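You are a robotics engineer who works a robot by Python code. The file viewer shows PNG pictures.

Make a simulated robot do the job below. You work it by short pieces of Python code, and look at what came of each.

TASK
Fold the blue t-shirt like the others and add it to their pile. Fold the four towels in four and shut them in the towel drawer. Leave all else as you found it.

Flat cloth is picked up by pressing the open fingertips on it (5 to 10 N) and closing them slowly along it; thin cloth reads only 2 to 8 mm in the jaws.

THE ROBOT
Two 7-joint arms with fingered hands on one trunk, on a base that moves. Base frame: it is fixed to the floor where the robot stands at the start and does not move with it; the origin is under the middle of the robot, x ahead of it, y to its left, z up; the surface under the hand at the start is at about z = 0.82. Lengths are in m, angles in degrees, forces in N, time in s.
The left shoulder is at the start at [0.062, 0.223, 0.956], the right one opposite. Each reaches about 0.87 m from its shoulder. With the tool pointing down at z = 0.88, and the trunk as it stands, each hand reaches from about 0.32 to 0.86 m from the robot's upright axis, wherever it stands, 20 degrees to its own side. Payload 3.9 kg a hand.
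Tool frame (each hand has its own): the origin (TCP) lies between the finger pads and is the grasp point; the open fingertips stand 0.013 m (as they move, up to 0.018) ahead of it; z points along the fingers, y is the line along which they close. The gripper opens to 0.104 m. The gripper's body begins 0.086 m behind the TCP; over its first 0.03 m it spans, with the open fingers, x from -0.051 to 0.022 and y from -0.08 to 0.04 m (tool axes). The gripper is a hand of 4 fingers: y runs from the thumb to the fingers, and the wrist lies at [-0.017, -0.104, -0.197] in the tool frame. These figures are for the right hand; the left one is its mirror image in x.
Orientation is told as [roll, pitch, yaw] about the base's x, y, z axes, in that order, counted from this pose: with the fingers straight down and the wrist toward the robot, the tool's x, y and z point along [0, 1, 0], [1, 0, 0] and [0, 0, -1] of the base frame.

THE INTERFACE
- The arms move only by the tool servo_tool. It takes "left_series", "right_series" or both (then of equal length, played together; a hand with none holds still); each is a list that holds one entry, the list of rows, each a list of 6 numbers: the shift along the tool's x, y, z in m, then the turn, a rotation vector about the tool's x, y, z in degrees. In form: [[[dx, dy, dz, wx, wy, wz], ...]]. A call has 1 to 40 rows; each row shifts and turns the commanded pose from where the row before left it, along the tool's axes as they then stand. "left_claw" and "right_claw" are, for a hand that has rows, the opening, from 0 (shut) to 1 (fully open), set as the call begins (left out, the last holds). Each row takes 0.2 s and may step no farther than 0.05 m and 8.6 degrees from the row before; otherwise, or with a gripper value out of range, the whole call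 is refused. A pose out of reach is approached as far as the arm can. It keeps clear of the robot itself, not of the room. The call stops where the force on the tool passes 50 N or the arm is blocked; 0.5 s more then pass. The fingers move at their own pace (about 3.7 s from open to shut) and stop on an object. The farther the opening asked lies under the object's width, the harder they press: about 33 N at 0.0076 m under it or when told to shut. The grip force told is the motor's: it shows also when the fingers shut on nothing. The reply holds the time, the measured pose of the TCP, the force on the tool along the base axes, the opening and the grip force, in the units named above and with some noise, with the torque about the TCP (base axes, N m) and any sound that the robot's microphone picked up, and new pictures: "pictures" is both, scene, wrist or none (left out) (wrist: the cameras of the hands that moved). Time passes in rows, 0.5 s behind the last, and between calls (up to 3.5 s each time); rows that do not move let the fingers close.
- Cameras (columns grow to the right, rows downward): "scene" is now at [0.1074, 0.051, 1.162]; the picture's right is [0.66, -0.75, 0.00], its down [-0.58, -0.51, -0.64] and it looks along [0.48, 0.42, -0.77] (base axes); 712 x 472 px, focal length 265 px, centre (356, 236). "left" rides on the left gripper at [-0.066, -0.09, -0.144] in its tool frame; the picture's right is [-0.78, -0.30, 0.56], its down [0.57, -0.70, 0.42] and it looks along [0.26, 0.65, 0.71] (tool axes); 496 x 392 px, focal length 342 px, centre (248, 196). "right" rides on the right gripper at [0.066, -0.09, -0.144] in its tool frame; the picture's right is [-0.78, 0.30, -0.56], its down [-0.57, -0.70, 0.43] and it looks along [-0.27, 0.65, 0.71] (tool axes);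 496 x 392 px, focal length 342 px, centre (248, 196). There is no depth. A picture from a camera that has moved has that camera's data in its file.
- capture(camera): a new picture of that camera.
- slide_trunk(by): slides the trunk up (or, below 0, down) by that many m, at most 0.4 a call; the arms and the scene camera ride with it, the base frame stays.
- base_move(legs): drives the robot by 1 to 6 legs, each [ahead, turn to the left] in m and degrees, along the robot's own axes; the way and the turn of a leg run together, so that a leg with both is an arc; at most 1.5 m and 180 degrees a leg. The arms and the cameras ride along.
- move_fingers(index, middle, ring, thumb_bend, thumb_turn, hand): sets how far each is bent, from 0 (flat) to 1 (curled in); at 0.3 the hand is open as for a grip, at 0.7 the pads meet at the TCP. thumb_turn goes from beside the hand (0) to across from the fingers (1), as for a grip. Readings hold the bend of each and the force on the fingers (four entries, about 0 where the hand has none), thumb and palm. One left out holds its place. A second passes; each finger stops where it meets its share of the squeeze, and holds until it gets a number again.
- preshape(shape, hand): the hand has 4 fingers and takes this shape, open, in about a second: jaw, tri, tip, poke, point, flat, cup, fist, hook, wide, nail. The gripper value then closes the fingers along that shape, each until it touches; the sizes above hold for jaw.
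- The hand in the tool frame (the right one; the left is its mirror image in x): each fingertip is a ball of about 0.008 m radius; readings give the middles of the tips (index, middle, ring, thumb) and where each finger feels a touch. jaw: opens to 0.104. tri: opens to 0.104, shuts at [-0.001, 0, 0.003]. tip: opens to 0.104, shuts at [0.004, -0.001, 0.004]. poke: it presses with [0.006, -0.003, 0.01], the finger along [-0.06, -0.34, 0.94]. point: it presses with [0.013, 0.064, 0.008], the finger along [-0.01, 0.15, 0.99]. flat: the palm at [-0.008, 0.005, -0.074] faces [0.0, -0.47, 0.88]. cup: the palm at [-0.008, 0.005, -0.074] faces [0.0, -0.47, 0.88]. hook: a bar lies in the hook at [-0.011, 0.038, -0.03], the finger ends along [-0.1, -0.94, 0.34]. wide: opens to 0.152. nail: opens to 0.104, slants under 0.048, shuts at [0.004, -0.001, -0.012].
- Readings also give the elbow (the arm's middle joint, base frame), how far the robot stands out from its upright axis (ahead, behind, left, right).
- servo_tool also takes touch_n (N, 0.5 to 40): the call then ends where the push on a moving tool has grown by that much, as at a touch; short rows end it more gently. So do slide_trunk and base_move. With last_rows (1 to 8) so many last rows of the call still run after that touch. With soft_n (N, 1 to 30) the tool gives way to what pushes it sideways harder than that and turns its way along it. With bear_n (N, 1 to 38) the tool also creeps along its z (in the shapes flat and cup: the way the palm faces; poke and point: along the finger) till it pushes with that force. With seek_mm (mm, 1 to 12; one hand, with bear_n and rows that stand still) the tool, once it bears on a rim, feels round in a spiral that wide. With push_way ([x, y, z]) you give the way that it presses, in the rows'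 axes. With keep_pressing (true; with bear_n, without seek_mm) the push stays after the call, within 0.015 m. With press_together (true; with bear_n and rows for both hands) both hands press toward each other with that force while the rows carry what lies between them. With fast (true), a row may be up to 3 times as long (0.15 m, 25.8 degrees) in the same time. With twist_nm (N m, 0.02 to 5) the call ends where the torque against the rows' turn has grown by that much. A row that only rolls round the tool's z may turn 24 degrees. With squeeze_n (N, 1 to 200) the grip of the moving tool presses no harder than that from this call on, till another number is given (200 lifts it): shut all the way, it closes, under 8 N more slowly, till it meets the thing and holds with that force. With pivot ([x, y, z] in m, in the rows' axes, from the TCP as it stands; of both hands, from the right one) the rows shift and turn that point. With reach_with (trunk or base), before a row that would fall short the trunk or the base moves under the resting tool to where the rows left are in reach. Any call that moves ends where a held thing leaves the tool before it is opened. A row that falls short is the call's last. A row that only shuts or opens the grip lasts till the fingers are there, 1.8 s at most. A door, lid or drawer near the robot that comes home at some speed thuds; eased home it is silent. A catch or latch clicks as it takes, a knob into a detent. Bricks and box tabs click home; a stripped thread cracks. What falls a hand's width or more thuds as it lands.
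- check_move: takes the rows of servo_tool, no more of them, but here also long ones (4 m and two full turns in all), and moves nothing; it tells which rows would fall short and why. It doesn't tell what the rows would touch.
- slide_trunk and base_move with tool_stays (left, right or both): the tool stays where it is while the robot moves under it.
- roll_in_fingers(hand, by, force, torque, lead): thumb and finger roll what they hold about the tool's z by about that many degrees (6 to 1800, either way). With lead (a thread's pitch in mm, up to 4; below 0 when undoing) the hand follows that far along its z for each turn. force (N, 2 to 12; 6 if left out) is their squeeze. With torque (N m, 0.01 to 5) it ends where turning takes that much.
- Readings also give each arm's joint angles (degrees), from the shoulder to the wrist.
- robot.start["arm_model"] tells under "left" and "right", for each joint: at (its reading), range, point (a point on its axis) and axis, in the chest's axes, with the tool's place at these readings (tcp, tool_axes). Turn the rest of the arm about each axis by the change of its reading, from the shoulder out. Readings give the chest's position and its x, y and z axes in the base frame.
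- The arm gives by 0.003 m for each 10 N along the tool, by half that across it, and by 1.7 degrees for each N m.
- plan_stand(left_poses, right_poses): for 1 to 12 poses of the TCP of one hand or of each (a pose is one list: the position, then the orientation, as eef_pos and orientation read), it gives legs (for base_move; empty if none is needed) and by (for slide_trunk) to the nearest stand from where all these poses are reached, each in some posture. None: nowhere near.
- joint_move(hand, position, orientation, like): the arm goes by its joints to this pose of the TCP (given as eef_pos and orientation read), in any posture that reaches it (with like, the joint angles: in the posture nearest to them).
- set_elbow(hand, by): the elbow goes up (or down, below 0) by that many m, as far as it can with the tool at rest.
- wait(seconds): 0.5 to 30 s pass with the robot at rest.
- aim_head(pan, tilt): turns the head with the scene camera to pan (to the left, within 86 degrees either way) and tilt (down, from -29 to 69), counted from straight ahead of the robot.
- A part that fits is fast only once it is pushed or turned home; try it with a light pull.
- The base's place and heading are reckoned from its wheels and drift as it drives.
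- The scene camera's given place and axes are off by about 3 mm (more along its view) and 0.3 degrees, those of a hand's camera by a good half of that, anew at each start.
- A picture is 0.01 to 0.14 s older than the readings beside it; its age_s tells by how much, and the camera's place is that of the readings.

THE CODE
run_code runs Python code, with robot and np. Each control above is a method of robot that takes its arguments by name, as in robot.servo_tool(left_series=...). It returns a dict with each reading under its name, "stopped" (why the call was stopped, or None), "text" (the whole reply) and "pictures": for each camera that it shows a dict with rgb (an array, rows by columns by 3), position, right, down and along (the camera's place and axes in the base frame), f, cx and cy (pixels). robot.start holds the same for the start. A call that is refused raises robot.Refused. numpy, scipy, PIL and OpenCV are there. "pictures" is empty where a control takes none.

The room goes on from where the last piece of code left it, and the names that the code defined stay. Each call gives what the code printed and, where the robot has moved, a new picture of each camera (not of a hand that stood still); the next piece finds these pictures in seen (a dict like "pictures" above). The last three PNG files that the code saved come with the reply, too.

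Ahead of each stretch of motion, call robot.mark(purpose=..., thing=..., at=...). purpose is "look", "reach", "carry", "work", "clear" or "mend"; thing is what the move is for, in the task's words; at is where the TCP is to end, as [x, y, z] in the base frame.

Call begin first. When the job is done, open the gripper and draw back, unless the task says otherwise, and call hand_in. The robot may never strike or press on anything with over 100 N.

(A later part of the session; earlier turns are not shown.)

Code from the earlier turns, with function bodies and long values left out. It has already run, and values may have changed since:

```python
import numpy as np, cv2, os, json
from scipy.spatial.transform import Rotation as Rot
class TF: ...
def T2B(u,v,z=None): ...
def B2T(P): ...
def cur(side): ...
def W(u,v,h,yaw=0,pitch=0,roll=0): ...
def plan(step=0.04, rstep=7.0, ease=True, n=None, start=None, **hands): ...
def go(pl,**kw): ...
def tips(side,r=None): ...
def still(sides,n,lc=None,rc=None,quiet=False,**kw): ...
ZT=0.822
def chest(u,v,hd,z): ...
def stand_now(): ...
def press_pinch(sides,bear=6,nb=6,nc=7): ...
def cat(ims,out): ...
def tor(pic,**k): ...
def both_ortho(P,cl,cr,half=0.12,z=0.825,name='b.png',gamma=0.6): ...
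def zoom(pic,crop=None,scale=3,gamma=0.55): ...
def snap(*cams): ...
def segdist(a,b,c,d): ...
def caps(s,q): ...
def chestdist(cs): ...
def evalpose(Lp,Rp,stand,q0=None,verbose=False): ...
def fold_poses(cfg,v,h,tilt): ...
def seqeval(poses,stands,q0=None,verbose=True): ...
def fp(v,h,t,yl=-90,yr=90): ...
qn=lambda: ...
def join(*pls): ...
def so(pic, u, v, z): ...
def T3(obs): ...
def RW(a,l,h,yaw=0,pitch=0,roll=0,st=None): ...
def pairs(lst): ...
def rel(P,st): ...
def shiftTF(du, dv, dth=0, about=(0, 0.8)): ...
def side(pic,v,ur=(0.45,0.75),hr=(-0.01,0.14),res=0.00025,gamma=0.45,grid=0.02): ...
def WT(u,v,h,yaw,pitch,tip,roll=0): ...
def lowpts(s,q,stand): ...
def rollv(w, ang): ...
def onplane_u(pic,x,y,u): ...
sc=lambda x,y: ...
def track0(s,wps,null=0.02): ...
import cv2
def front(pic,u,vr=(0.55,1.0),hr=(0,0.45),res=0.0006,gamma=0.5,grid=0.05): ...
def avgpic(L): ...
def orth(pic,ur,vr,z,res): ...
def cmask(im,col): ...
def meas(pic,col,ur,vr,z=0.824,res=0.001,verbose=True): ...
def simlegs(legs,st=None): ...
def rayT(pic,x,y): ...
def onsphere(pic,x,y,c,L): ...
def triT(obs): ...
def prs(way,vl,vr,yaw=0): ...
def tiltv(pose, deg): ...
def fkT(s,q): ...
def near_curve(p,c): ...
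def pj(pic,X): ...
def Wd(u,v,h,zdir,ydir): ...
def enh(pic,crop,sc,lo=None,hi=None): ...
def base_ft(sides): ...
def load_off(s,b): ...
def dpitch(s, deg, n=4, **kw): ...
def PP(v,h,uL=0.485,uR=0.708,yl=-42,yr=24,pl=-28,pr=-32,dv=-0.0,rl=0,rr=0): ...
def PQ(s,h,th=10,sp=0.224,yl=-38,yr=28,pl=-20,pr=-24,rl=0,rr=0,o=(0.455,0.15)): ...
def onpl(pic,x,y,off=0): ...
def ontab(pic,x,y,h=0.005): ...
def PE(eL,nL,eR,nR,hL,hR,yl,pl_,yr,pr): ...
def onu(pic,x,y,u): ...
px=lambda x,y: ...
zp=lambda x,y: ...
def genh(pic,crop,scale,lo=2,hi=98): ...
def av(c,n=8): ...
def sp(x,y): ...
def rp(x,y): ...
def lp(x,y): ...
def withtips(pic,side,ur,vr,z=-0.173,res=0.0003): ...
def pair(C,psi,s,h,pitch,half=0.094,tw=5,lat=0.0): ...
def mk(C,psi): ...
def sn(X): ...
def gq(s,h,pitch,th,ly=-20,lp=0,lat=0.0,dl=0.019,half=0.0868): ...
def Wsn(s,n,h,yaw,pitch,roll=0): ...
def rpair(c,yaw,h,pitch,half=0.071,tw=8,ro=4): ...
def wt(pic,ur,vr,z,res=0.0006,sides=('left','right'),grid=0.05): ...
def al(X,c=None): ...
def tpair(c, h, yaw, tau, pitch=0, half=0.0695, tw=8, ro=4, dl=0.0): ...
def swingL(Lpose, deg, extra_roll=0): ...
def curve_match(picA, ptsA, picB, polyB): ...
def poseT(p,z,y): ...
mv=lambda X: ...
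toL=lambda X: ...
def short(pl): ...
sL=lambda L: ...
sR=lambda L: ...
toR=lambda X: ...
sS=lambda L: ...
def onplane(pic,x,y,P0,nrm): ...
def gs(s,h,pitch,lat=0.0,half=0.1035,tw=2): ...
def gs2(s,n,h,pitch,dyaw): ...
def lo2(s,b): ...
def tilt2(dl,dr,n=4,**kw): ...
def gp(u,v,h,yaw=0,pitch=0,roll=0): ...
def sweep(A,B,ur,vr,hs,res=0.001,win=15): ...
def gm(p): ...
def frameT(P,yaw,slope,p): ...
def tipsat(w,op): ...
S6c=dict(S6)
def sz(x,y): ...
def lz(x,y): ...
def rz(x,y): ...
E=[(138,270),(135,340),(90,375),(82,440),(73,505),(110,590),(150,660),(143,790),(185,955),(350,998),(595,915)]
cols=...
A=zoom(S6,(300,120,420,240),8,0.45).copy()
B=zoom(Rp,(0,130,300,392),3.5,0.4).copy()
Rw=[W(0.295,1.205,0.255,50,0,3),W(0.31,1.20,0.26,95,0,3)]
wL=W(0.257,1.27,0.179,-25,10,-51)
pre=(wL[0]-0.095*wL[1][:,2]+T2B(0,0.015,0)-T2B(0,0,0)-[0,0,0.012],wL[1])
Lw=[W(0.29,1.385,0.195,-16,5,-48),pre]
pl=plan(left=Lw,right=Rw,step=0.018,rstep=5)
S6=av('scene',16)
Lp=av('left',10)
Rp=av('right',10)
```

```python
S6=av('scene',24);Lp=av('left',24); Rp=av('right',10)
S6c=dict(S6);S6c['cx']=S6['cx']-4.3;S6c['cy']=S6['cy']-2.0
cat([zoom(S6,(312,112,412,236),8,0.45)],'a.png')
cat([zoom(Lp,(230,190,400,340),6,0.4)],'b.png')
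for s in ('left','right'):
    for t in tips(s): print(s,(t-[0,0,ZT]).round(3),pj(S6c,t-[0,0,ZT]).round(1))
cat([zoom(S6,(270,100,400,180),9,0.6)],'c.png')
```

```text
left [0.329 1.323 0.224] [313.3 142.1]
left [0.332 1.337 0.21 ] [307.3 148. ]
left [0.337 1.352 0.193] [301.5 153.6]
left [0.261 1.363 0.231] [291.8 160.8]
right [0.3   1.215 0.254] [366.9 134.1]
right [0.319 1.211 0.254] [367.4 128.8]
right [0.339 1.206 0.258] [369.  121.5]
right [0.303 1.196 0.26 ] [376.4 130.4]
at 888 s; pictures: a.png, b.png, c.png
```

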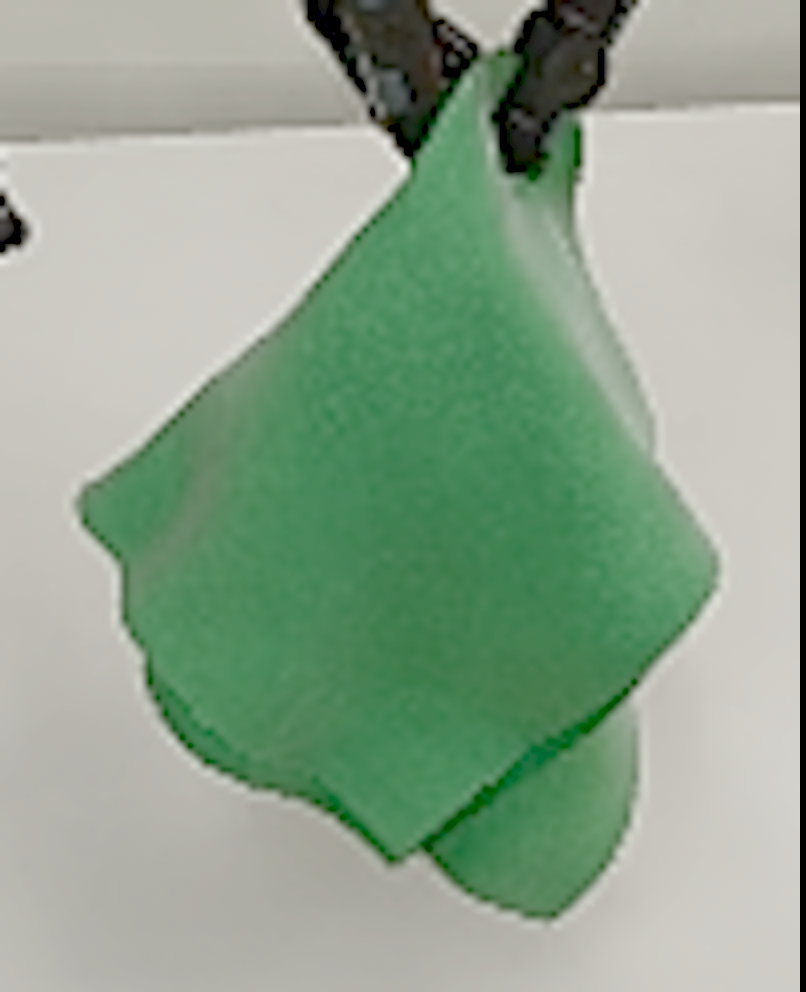

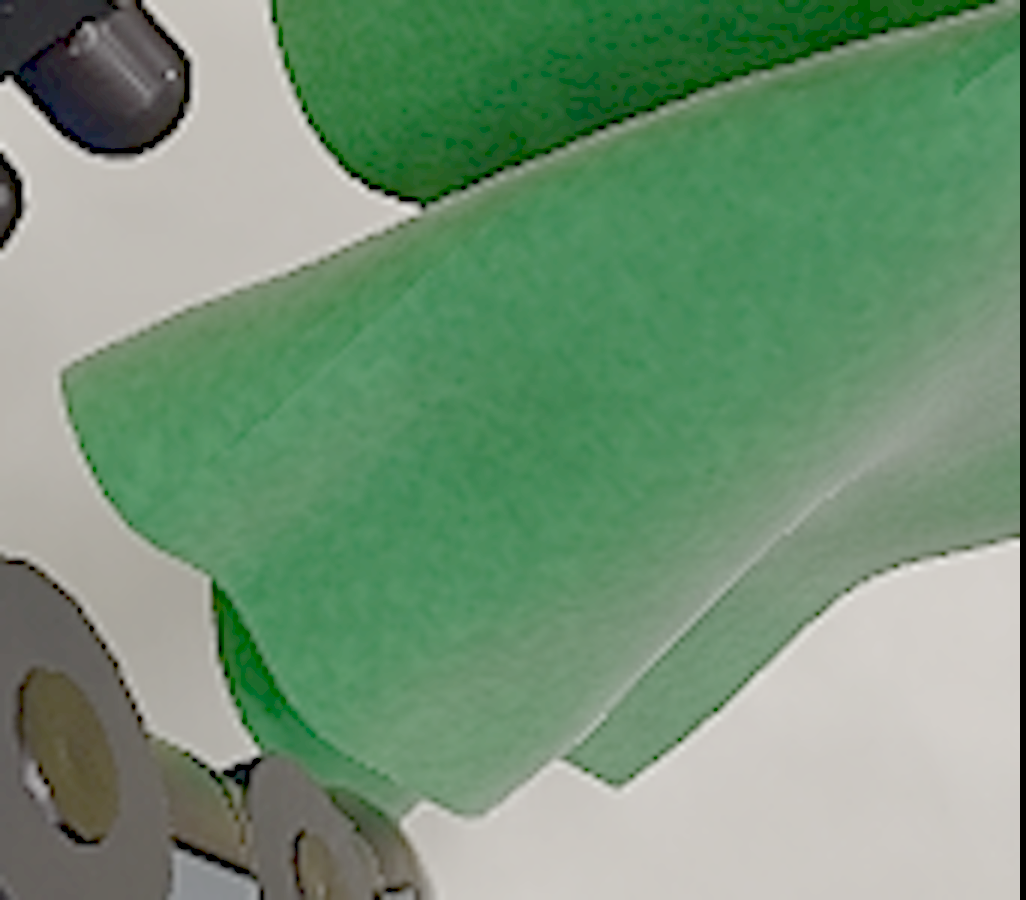

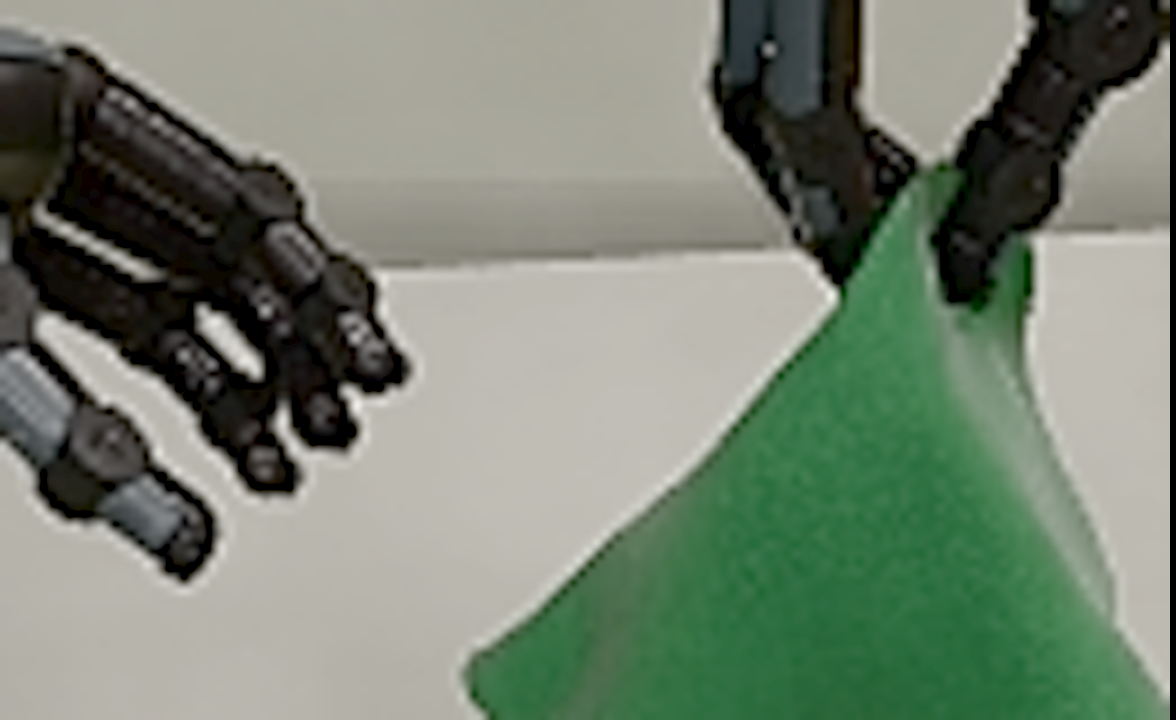

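```python
S6c['cx']=S6['cx']-5.3;S6c['cy']=S6['cy']-3.0
def sz(x,y): return (S6c,312+x/8-0.5,112+y/8-0.5)
def lz(x,y): return (Lp,230+x/6-0.5,190+y/6-0.5)
print('crest end',triT([sz(78,497),lz(62,378)]))
print('corner',triT([sz(397,862),lz(620,785)]))
polyL=[lz(*p)[1:] for p in [(62,375),(200,308),(330,252),(420,208),(600,128),(800,58),(1010,0)]]+[(420,178),(440,155)]
print(curve_match(S6c,[sz(*p)[1:] for p in [(130,458),(190,402),(250,350),(320,275),(400,185)]],Lp,polyL))
polyL=[lz(*p)[1:] for p in [(62,375),(85,460),(135,535),(213,578),(260,655),(330,745),(420,800),(480,818)]]
print(curve_match(S6c,[sz(*p)[1:] for p in [(85,525),(120,560),(123,610),(146,655),(190,710),(235,748)]],Lp,polyL))
polyL=[lz(*p)[1:] for p in [(213,578),(215,650),(250,740),(300,790),(380,820),(410,812)]]
print(curve_match(S6c,[sz(*p)[1:] for p in [(146,665),(160,715),(200,760)]],Lp,polyL))
```

```text
crest end (array([0.323 , 1.3076, 0.1473]), [0.0048, 0.0048])
corner (array([0.2334, 1.2265, 0.0761]), [0.0006, 0.0006])
[[0.3228 1.2952 0.1559]
 [0.3128 1.2776 0.1813]
 [0.3041 1.2613 0.2032]
 [0.2882 1.2445 0.2354]
 [0.2791 1.2266 0.2644]]
[[0.3036 1.3092 0.1488]
 [0.3064 1.3004 0.1327]
 [0.2784 1.3002 0.139 ]
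 [0.2696 1.2948 0.1296]
 [0.2611 1.2837 0.1155]
 [0.2725 1.2709 0.0871]]
[[0.2803 1.2951 0.1158]
 [0.2662 1.292  0.1094]
 [0.2661 1.2815 0.0899]]
at 888 s; pictures: none, as the robot has not moved
```

```python
G=np.array([0.325,1.205,0.255])
for q in [(277,177),(275,195),(283,215),(303,224),(320,150)]:
    p,d=rayT(Lp,*q);d=d/np.linalg.norm(d)
    print(q,[((p+t*d).round(3).tolist(),round(np.linalg.norm(p+t*d-G),3),pj(Rp,p+t*d).round().tolist()) for t in (0.26,0.29,0.32)])
print(curve_match(Lp,[(277,177),(275,195),(283,215),(303,224)],Rp,[(196,350),(200,362),(212,369),(232,364),(250,348),(263,325)]))
t_=np.array([-0.31,-0.56,0.77]);d_=np.array([-0.69,-0.45,-0.57]);Pg=np.array([0.317,1.305,0.148])+0.034*t_+0.041*d_
wL=W(*Pg,-48,13,-50);print(Pg,(Rot.from_euler('z',-TF.th).as_matrix()@wL[1]).T.round(2))
for k in (0.08,0.05,0.025,0): 
    w=(wL[0]-k*wL[1][:,2],wL[1]);print(k,tipsat(w,0.55).tolist())
seqeval([((wL[0]-0.08*wL[1][:,2],wL[1]),cur('right')),(wL,cur('right'))],[stand_now()]*2,qn());
```

```text
(277, 177) [([0.347, 1.268, 0.201], np.float64(0.086), [276.0, 247.0]), ([0.356, 1.248, 0.18], np.float64(0.092), [262.0, 281.0]), ([0.365, 1.229, 0.16], np.float64(0.106), [249.0, 313.0])]
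(275, 195) [([0.338, 1.274, 0.193], np.float64(0.094), [264.0, 239.0]), ([0.346, 1.255, 0.171], np.float64(0.1), [250.0, 271.0]), ([0.354, 1.236, 0.149], np.float64(0.114), [235.0, 301.0])]
(283, 215) [([0.323, 1.276, 0.186], np.float64(0.099), [247.0, 229.0]), ([0.329, 1.257, 0.164], np.float64(0.105), [231.0, 260.0]), ([0.336, 1.238, 0.141], np.float64(0.119), [215.0, 289.0])]
(303, 224) [([0.309, 1.269, 0.189], np.float64(0.093), [232.0, 224.0]), ([0.313, 1.249, 0.166], np.float64(0.1), [213.0, 255.0]), ([0.318, 1.23, 0.144], np.float64(0.114), [195.0, 284.0])]
(320, 150) [([0.34, 1.242, 0.227], np.float64(0.049), [278.0, 257.0]), ([0.348, 1.219, 0.209], np.float64(0.053), [261.0, 298.0]), ([0.356, 1.196, 0.191], np.float64(0.072), [245.0, 339.0])]
[[0.3797 1.1964 0.1247]
 [0.3717 1.1945 0.1005]
 [0.353  1.2012 0.0978]
 [0.3388 1.1972 0.1121]]
[0.27817 1.26751 0.15081] [[ 0.36  0.56 -0.75]
 [ 0.65 -0.72 -0.22]
 [-0.67 -0.41 -0.63]]
0.08 [[0.349, 1.267, 0.198], [0.357, 1.278, 0.182], [0.367, 1.292, 0.168], [0.306, 1.326, 0.208]]
0.05 [[0.329, 1.255, 0.179], [0.337, 1.266, 0.163], [0.347, 1.28, 0.149], [0.286, 1.314, 0.189]]
0.025 [[0.312, 1.245, 0.163], [0.32, 1.256, 0.148], [0.331, 1.269, 0.134], [0.269, 1.304, 0.174]]
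0 [[0.296, 1.235, 0.148], [0.303, 1.246, 0.132], [0.314, 1.259, 0.118], [0.253, 1.294, 0.158]]
(np.float64(-0.29174930456733056), np.float64(1.298137881869421), np.float64(-0.5527571029142377), np.float64(1.1593)) err 0.000 mg 18 chest 0.074 arms 0.046 {'left': [94, 39, -115, 49, -1, 71, 154], 'right': [82, 52, -54, 79, 120, -86, -47]}
(np.float64(-0.29174930456733056), np.float64(1.298137881869421), np.float64(-0.5527571029142377), np.float64(1.1593)) err 0.000 mg 18 chest 0.080 arms 0.045 {'left': [93, 45, -113, 68, -4, 56, 154], 'right': [81, 52, -53, 79, 119, -86, -47]}
at 888 s; pictures: none, as the robot has not moved
```

```python
z_=wL[1][:,2]
pl=plan(left=[(wL[0]-0.08*z_,wL[1]),(wL[0]-0.04*z_,wL[1])],step=0.016,rstep=5)
robot.mark(purpose='mend',thing='green towel',at=list(map(float,wL[0])))
r=go(pl,lc=0.58)
S6=av('scene',12);Lp=av('left',8)
cat([zoom(S6,(285,112,412,236),6.5,0.45)],'a.png')
cat([zoom(Lp,None,2,0.45)],'b.png')
```

```text
t=889.9 stopped=None
 L uvh=[0.3048 1.2846 0.1761] rpy=[-50.1  12.8 -47.9] F=[0.2, -0.2, 0.7] w=0.0609 g=0.1 ff=[0.0, 0.1, 0.0, 0.0, 0.0, 0.0] q=[ 102   41 -129   63   13   62  146] elb=[0.07 1.59 1.25]
 R uvh=[0.3096 1.2004 0.2598] rpy=[ 3.   0.3 95.2] F=[-1.1, -0.8, -1.1] w=0.0018 g=33.0 ff=[0.0, 0.0, 0.0, 0.0, 0.0, 0.0] q=[ 85  53 -59  78 124 -84 -49] elb=[0.04 0.93 1.22]
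 base uv=[-0.291  1.3  ] hd=-0.6 chest z=1.159
  | left joints allow a turn about the tool's z of: [40.0, -20.0]
at 890 s; pictures: scene, left, a.png, b.png
```

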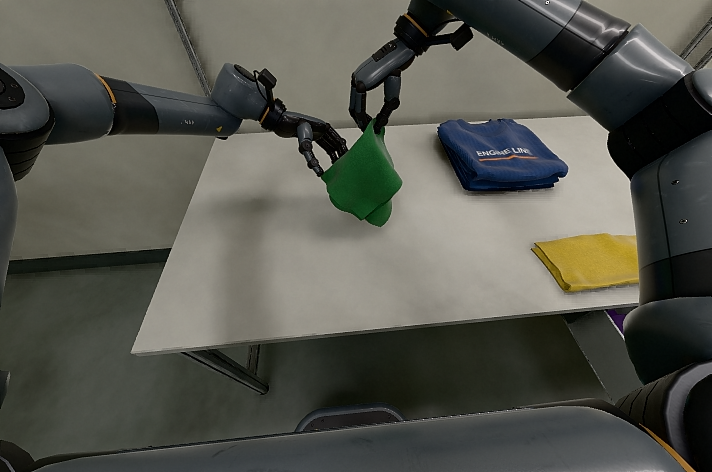

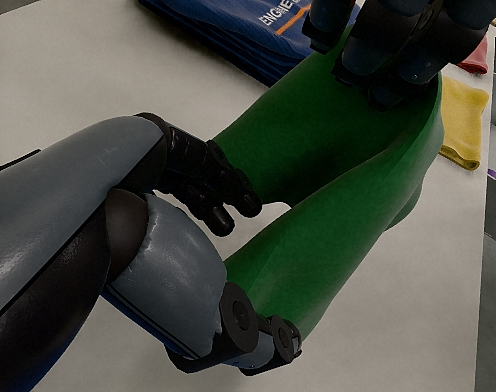

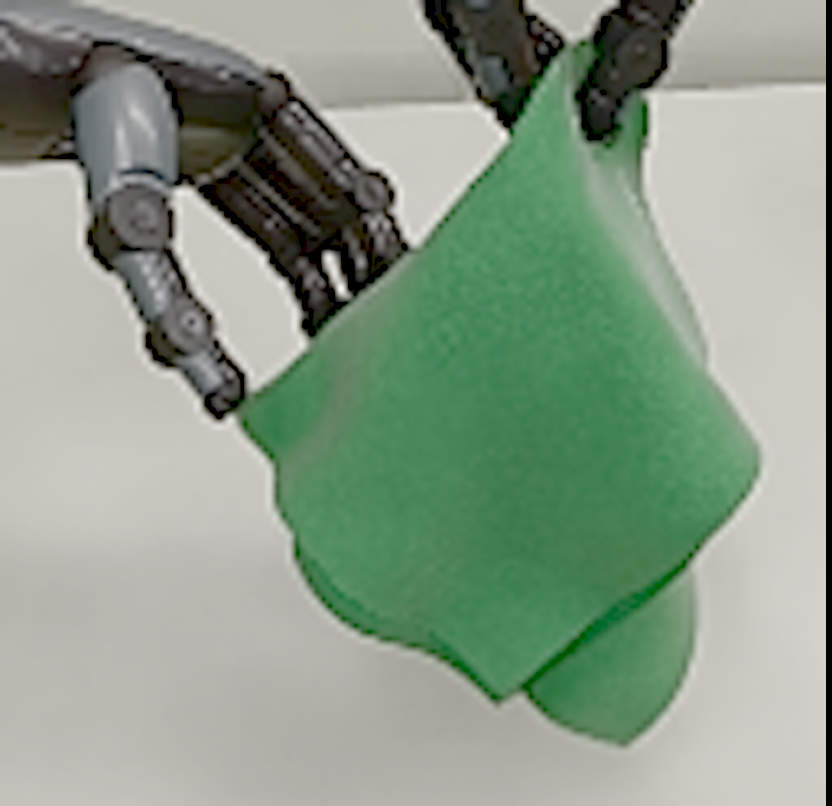

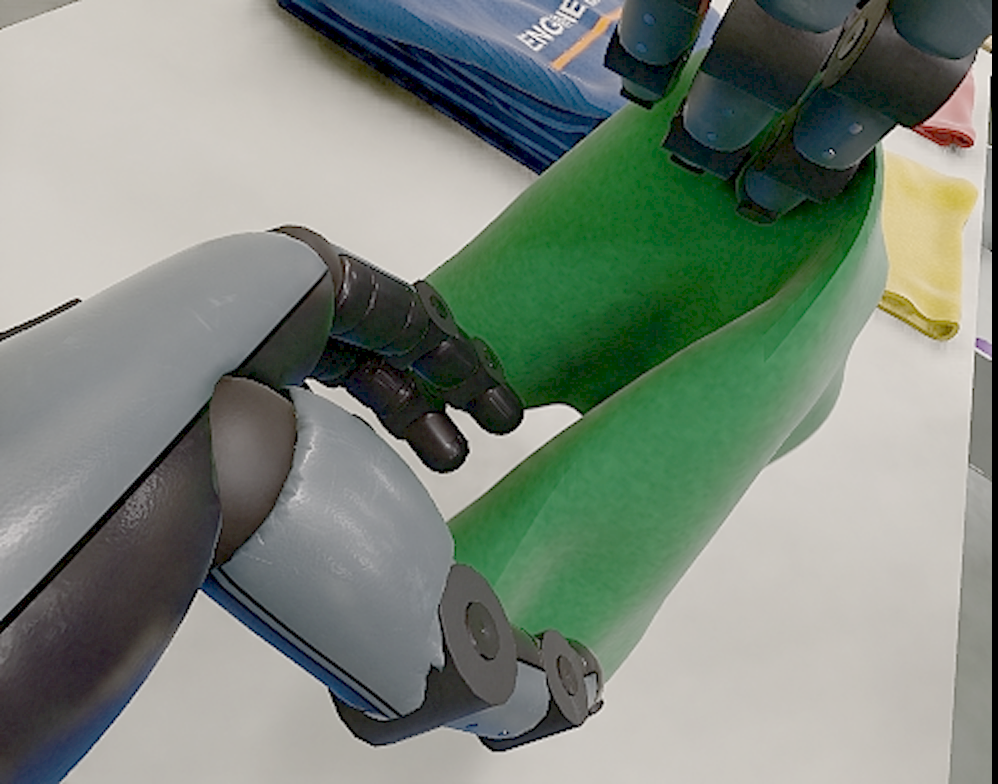

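```python
x_,y_,z_=wL[1].T
wG=(wL[0]-0.006*y_-0.002*x_+0.002*z_,wL[1])
r=go(plan(left=[(wG[0]-0.028*z_,wL[1]),wG],step=0.011),lc=0.68)
S7=av('scene',12);Lp=av('left',8)
cat([zoom(S7,(285,112,412,236),6.5,0.45)],'a.png')
cat([zoom(Lp,None,2,0.45)],'b.png')
```

```text
t=892.0 stopped=None
 L uvh=[0.2721 1.2689 0.1521] rpy=[-50.   12.8 -47.9] F=[0.0, 0.1, 1.0] w=0.0699 g=0.0 ff=[0.0, 0.1, 0.1, 0.1, 0.0, 0.0] q=[ 102   44 -127   74   12   53  145] elb=[0.07 1.6  1.25]
 R uvh=[0.3098 1.2002 0.2597] rpy=[ 3.   0.3 95.2] F=[-0.9, -0.9, -1.0] w=0.0018 g=32.8 ff=[0.0, 0.0, 0.0, 0.0, 0.0, 0.1] q=[ 85  53 -59  78 124 -84 -49] elb=[0.04 0.93 1.22]
 base uv=[-0.291  1.3  ] hd=-0.6 chest z=1.159
  | left joints allow a turn about the tool's z of: [60.0, -30.0]
at 892 s; pictures: scene, left, a.png, b.png
```

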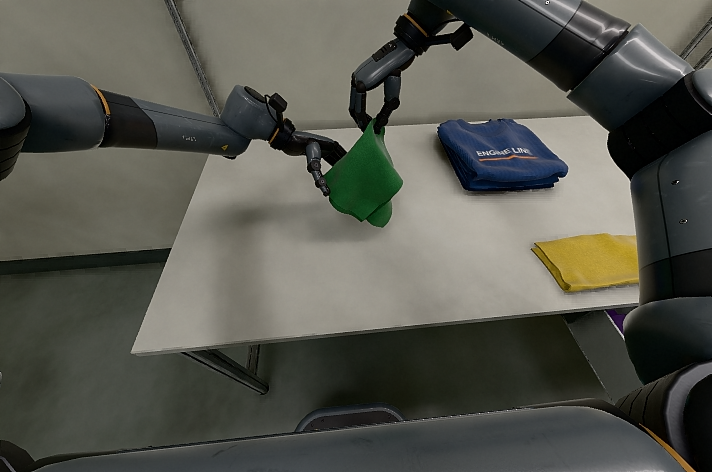

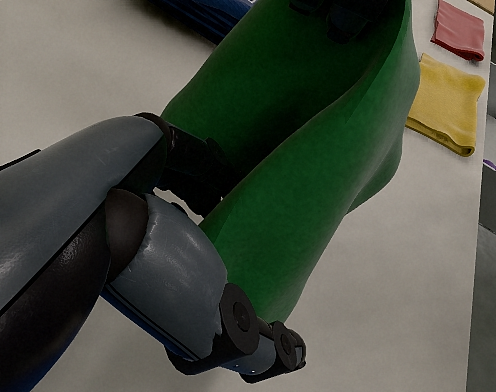

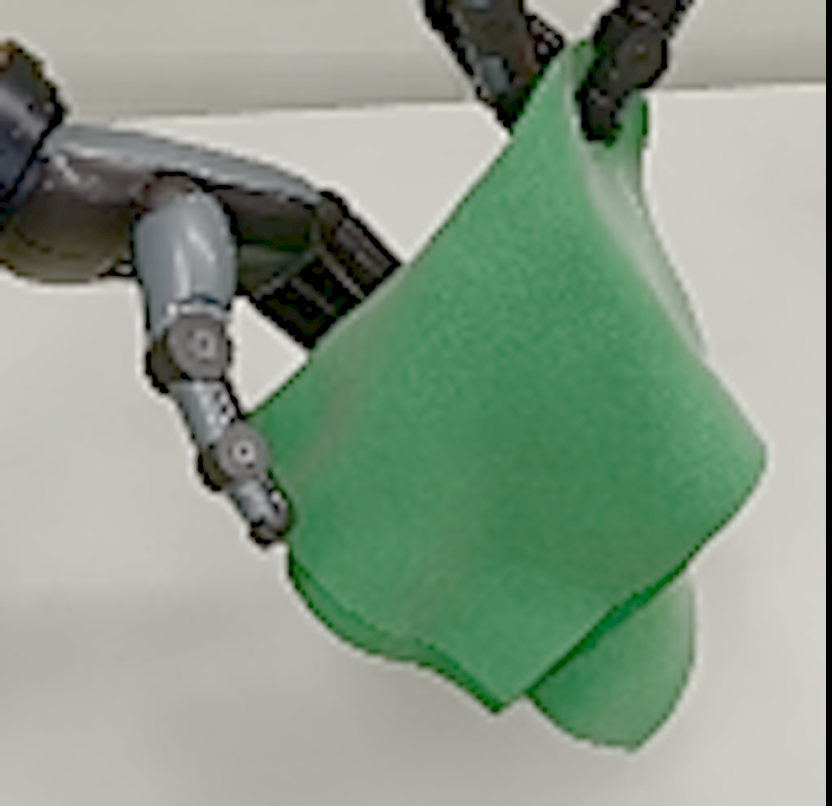

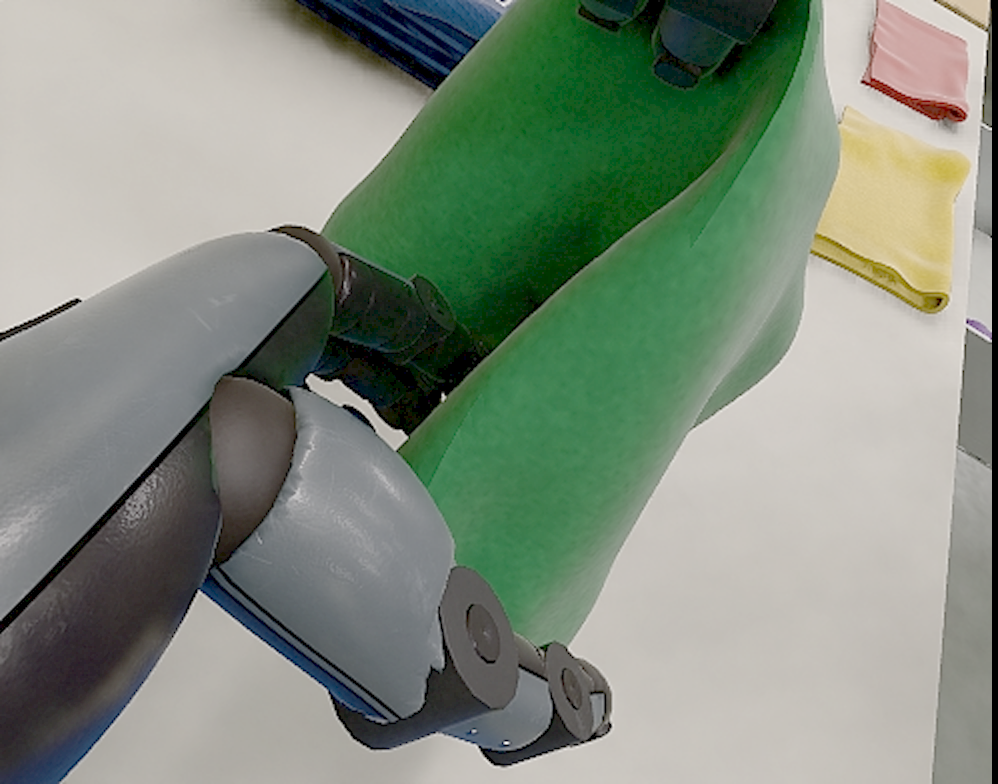

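```python
r=still(['left'],11,lc=0)
t=tips('left');print('thumb-index',np.linalg.norm(t[0]-t[3]).round(4),'thumb-middle',np.linalg.norm(t[1]-t[3]).round(4))
S7=av('scene',12);Lp=av('left',8)
cat([zoom(S7,(285,112,412,236),6.5,0.45)],'a.png')
cat([zoom(Lp,None,2,0.45)],'b.png')
print(np.linalg.norm(cur('left')[0]-cur('right')[0]))
```

```text
t=897.2 stopped=None
 L uvh=[0.2723 1.2691 0.1525] rpy=[-50.   12.8 -47.9] F=[0.5, -0.9, 2.1] w=0.0000 g=32.8 ff=[0.0, 0.0, 0.1, 0.0, 0.0, 0.0] q=[ 102   44 -127   74   12   53  145] elb=[0.07 1.6  1.25]
 R uvh=[0.3097 1.2004 0.2594] rpy=[ 3.   0.3 95.2] F=[-1.0, 0.0, -2.1] w=0.0018 g=32.9 ff=[0.0, 0.0, 0.0, 0.0, 0.0, 0.0] q=[ 85  53 -59  78 124 -84 -49] elb=[0.04 0.93 1.22]
 base uv=[-0.291  1.3  ] hd=-0.6 chest z=1.159
  | left joints allow a turn about the tool's z of: [60.0, -30.0]
thumb-index 0.0225 thumb-middle 0.0244
0.1324909808251112
at 897 s; pictures: scene, left, a.png, b.png
```

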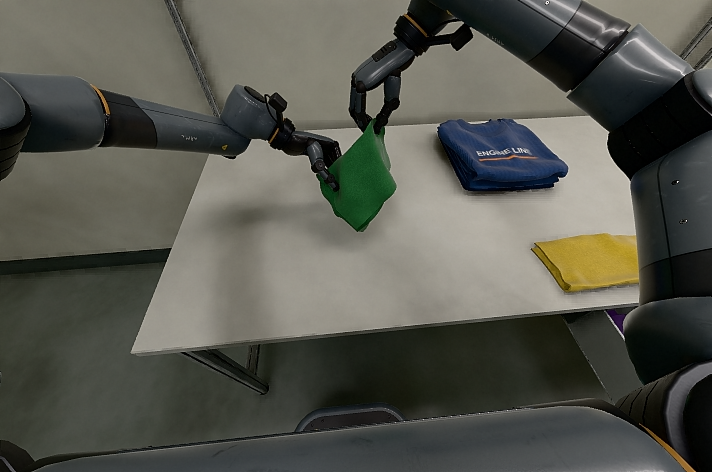

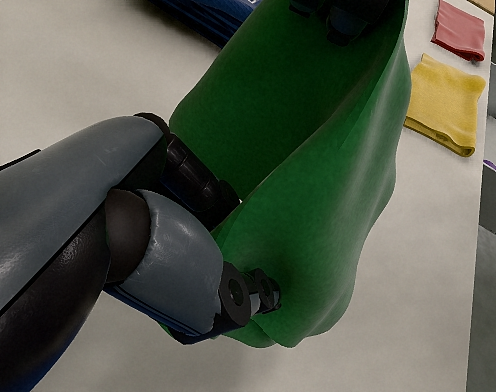

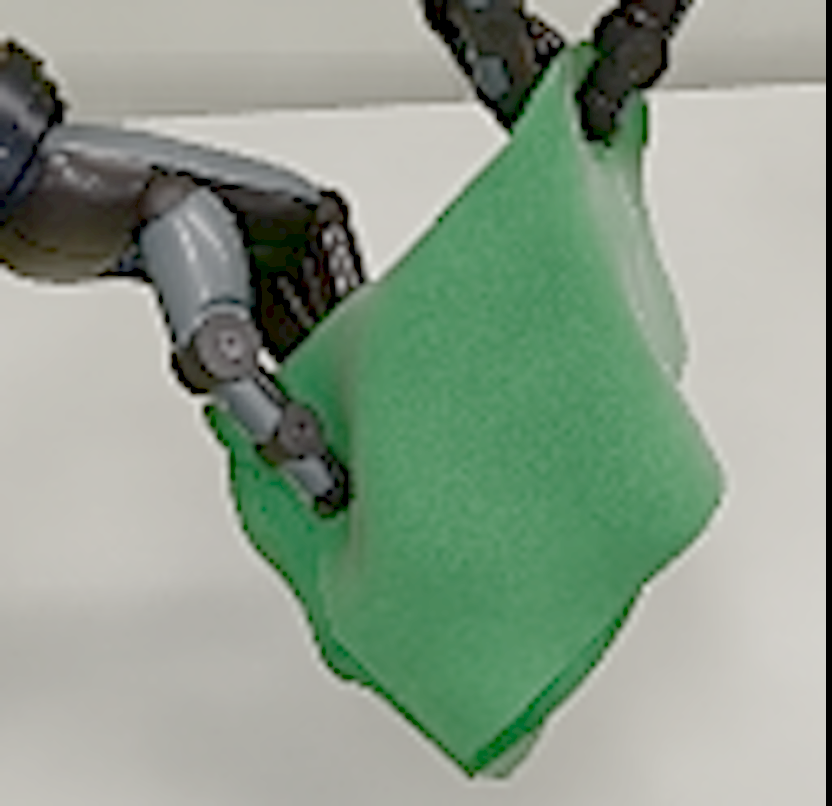

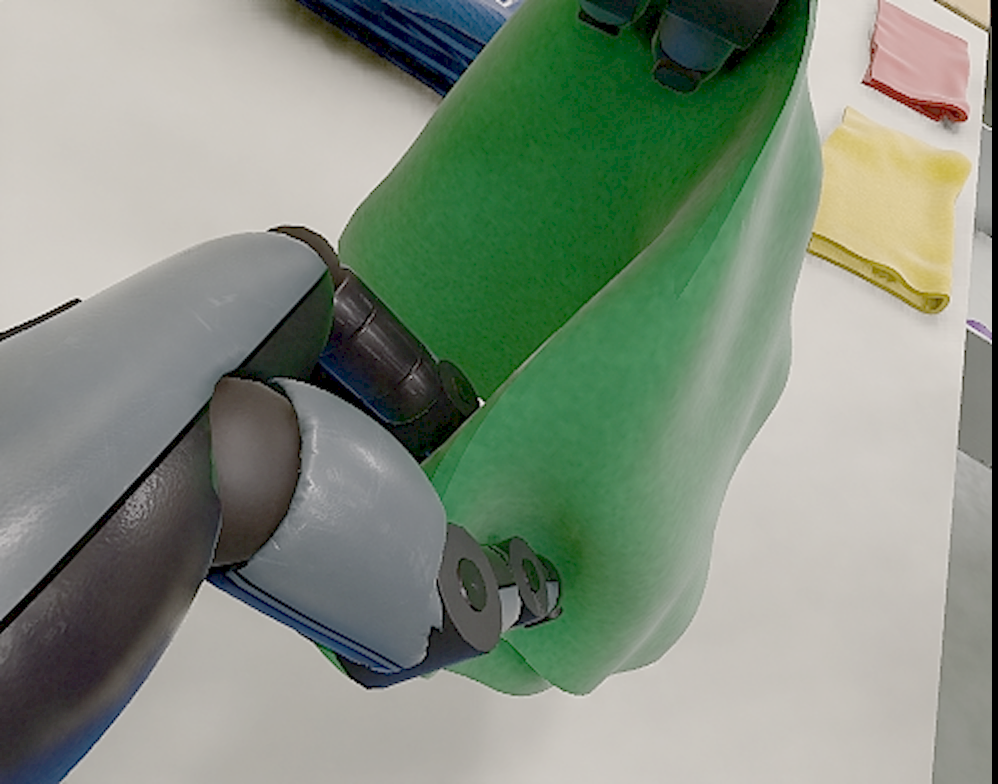

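```python
L0=B2T(cur('left')[0])-[0,0,ZT];R0_=B2T(cur('right')[0])-[0,0,ZT];d0=L0-R0_
az0=np.degrees(np.arctan2(-d0[0],d0[1]));el0=np.degrees(np.arcsin(d0[2]/np.linalg.norm(d0)));m0=(L0+R0_)/2;print(az0,el0,m0)
def lev(k):
    lp=lambda a,b,kk=k:a+(b-a)*kk
    az=np.radians(lp(az0,0));el=np.radians(lp(el0,0));D=lp(0.1305,0.136)
    e=np.array([-np.sin(az)*np.cos(el),np.cos(az)*np.cos(el),np.sin(el)]);m=lp(m0,np.array([0.255,1.275,0.20]))
    kr=min(1,k*1.25)
    return W(*(m+D/2*e),lp(-47.9,-8),lp(12.8,0),lp(-50,-5,k**1.3)),W(*(m-D/2*e),lp(95.2,8,kr),0,lp(3,5))
ks=[0.2,0.4,0.6,0.8,1.0];ps=[lev(k) for k in ks]
o=seqeval(ps,[stand_now()]*5,qn())
pl=plan(left=[p[0] for p in ps],right=[p[1] for p in ps],step=0.015,rstep=6)
print(len(pl['left']),short(pl),np.round([np.linalg.norm(a[0]-b_[0]) for a,b_ in zip(pl['left'],pl['right'])],3))
```

```text
28.553498852203756 -53.789045117825246 [0.29104285 1.23475184 0.20595   ]
(np.float64(-0.291755501325453), np.float64(1.2980380740531499), np.float64(-0.5527571029142377), np.float64(1.1594)) err 0.000 mg 23 chest 0.084 arms 0.058 {'left': [104, 54, -124, 87, 4, 40, 149], 'right': [78, 62, -55, 95, 113, -71, -23]}
(np.float64(-0.291755501325453), np.float64(1.2980380740531499), np.float64(-0.5527571029142377), np.float64(1.1594)) err 0.000 mg 16 chest 0.085 arms 0.069 {'left': [113, 59, -131, 99, 1, 27, 151], 'right': [76, 69, -59, 109, 98, -60, 6]}
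(np.float64(-0.291755501325453), np.float64(1.2980380740531499), np.float64(-0.5527571029142377), np.float64(1.1594)) err 0.000 mg 0 chest 0.077 arms 0.074 {'left': [131, 57, -147, 111, 17, 13, 142], 'right': [76, 73, -64, 120, 79, -59, 40]}
(np.float64(-0.291755501325453), np.float64(1.2980380740531499), np.float64(-0.5527571029142377), np.float64(1.1594)) err 0.026 mg 0 chest 0.077 arms 0.066 {'left': [133, 57, -147, 109, -14, 10, 172], 'right': [76, 72, -67, 127, 63, -69, 72]}
(np.float64(-0.291755501325453), np.float64(1.2980380740531499), np.float64(-0.5527571029142377), np.float64(1.1594)) err 0.092 mg 0 chest 0.076 arms 0.071 {'left': [133, 56, -147, 105, -17, 10, 172], 'right': [75, 72, -68, 130, 60, -69, 74]}
19 left hand would fall short: row 15, 16, 17, 18 (row 15: joint 3, 7 at its end (1 is at the shoulder); short by 0.004 m and 3.0 degrees; another posture of the arm reaches the last pose; with reach_wit [0.132 0.132 0.132 0.132 0.132 0.132 0.132 0.133 0.133 0.133 0.133 0.134
 0.134 0.134 0.135 0.135 0.135 0.136 0.136]
at 897 s; pictures: scene
```

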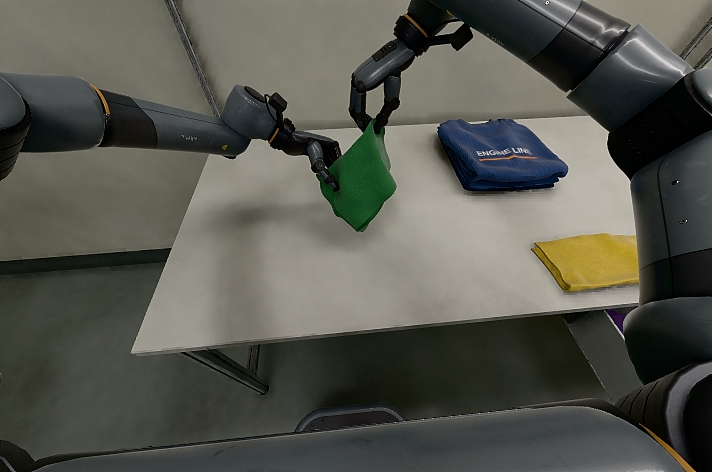

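```python
def lev(k,mend,py,pr):
    lp=lambda a,b,kk=k:a+(b-a)*kk
    az=np.radians(lp(az0,0));el=np.radians(lp(el0,0));D=lp(0.1305,0.136)
    e=np.array([-np.sin(az)*np.cos(el),np.cos(az)*np.cos(el),np.sin(el)]);m=lp(m0,np.array(mend),min(1,k*1.5))
    kr=min(1,k*1.25);ky=min(1,k*py)
    return W(*(m+D/2*e),lp(-47.9,-8,ky),lp(12.8,0,ky),lp(-50,-5,k**pr)),W(*(m-D/2*e),lp(95.2,8,kr),0,lp(3,5))
ks=np.linspace(0,1,9)[1:]
for mend in ([0.255,1.275,0.2],[0.255,1.31,0.2],[0.29,1.30,0.2]):
  for py in (1,1.6,2.5):
    for pr in (0.7,1.3,2.2):
        ps=[lev(k,mend,py,pr) for k in ks]
        pl=plan(left=[p[0] for p in ps],right=[p[1] for p in ps],step=0.015,rstep=6)
        print(mend,py,pr,len(pl['left']),short(pl)[:90])
```

```text
[0.255, 1.275, 0.2] 1 0.7 18 left hand would fall short: row 14, 15, 16, 17 (row 14: joint 3, 7 at its end (1 is at the
[0.255, 1.275, 0.2] 1 1.3 19 left hand would fall short: row 15, 16, 17, 18 (row 15: joint 3, 7 at its end (1 is at the
[0.255, 1.275, 0.2] 1 2.2 20 left hand would fall short: row 16, 17, 18, 19 (row 16: joint 3, 7 at its end (1 is at the
[0.255, 1.275, 0.2] 1.6 0.7 18 left hand would fall short: row 11, 12, 13, 16, 17, 18 (row 11: joint 3, 7 at its end (1 i
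[0.255, 1.275, 0.2] 1.6 1.3 18 ok
[0.255, 1.275, 0.2] 1.6 2.2 20 ok
[0.255, 1.275, 0.2] 2.5 0.7 18 ok
[0.255, 1.275, 0.2] 2.5 1.3 19 ok
[0.255, 1.275, 0.2] 2.5 2.2 20 ok
[0.255, 1.31, 0.2] 1 0.7 18 left hand would fall short: row 14, 15, 16, 17 (row 14: joint 3, 7 at its end (1 is at the
[0.255, 1.31, 0.2] 1 1.3 19 left hand would fall short: row 15, 16, 17, 18 (row 15: joint 3, 7 at its end (1 is at the
[0.255, 1.31, 0.2] 1 2.2 20 left hand would fall short: row 16, 17, 18, 19 (row 16: joint 3, 7 at its end (1 is at the
[0.255, 1.31, 0.2] 1.6 0.7 18 left hand would fall short: row 11, 12, 13, 16, 17 (row 11: joint 3, 7 at its end (1 is at
[0.255, 1.31, 0.2] 1.6 1.3 18 ok
[0.255, 1.31, 0.2] 1.6 2.2 20 ok
[0.255, 1.31, 0.2] 2.5 0.7 18 ok
[0.255, 1.31, 0.2] 2.5 1.3 19 ok
[0.255, 1.31, 0.2] 2.5 2.2 20 ok
[0.29, 1.3, 0.2] 1 0.7 18 left hand would fall short: row 15, 16, 17 (row 15: joint 3, 7 at its end (1 is at the sho
[0.29, 1.3, 0.2] 1 1.3 19 left hand would fall short: row 16, 17, 18 (row 16: joint 3, 7 at its end (1 is at the sho
[0.29, 1.3, 0.2] 1 2.2 20 left hand would fall short: row 17, 18, 19 (row 17: joint 3, 7 at its end (1 is at the sho
[0.29, 1.3, 0.2] 1.6 0.7 18 left hand would fall short: row 12, 13, 16, 17 (row 12: joint 3, 7 at its end (1 is at the
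[0.29, 1.3, 0.2] 1.6 1.3 18 ok
[0.29, 1.3, 0.2] 1.6 2.2 20 ok
[0.29, 1.3, 0.2] 2.5 0.7 18 ok
[0.29, 1.3, 0.2] 2.5 1.3 19 ok
[0.29, 1.3, 0.2] 2.5 2.2 20 ok
at 897 s; pictures: scene
```

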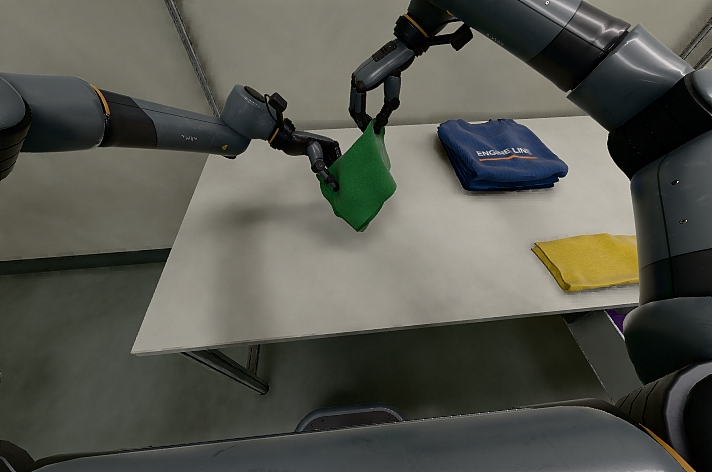

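```python
ps=[lev(k,[0.26,1.295,0.2],2.0,1.7) for k in ks]
o=seqeval(ps,[stand_now()]*len(ps),qn(),False);print([round(x['da'],3) for x in o],[round(x['err'],3) for x in o])
pl=plan(left=[p[0] for p in ps],right=[p[1] for p in ps],step=0.014,rstep=5)
robot.mark(purpose='carry',thing='green towel',at=list(map(float,ps[-1][1][0])))
r=go(pl)
for s in ('left','right'):
    t=tips(s);print(s,'thumb-index',np.linalg.norm(t[0]-t[3]).round(4),'thumb-middle',np.linalg.norm(t[1]-t[3]).round(4))
S4=av('scene',16);Lp=av('left',3); Rp=av('right',3)
cat([zoom(S4,(265,140,400,245),8,0.45)],'a.png')
cat([zoom(Lp,None,1.6,0.5),zoom(Rp,None,1.6,0.5)],'b.png')
```

```text
[np.float64(0.058), np.float64(0.067), np.float64(0.071), np.float64(0.074), np.float64(0.076), np.float64(0.067), np.float64(0.038), np.float64(0.016)] [np.float64(0.0), np.float64(0.0), np.float64(0.0), np.float64(0.0), np.float64(0.0), np.float64(0.0), np.float64(0.0), np.float64(0.0)]
t=902.1 stopped=None
 L uvh=[0.2602 1.3631 0.1998] rpy=[-4.7  0.1 -8.2] F=[0.2, -2.6, -0.6] w=0.0000 g=32.9 ff=[0.1, 0.0, 0.0, 0.1, 0.0, 0.0] q=[ 143   57 -143  128   68  -28  100] elb=[-0.05  1.62  1.41]
 R uvh=[0.2594 1.2275 0.2007] rpy=[5.1 0.2 8.1] F=[-1.4, 1.3, 0.0] w=0.0015 g=32.3 ff=[0.0, 0.0, 0.0, 0.0, 0.1, 0.0] q=[ 86  70 -79 128  62 -65  78] elb=[-0.01  0.87  1.23]
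 base uv=[-0.291  1.3  ] hd=-0.6 chest z=1.159
  | left joints allow a turn about the tool's z of: [20.0, -50.0]
  | right joints allow a turn about the tool's z of: [50.0, -220.0]
left thumb-index 0.0238 thumb-middle 0.0242
right thumb-index 0.0182 thumb-middle 0.0223
at 903 s; pictures: scene, right, left, a.png, b.png
```

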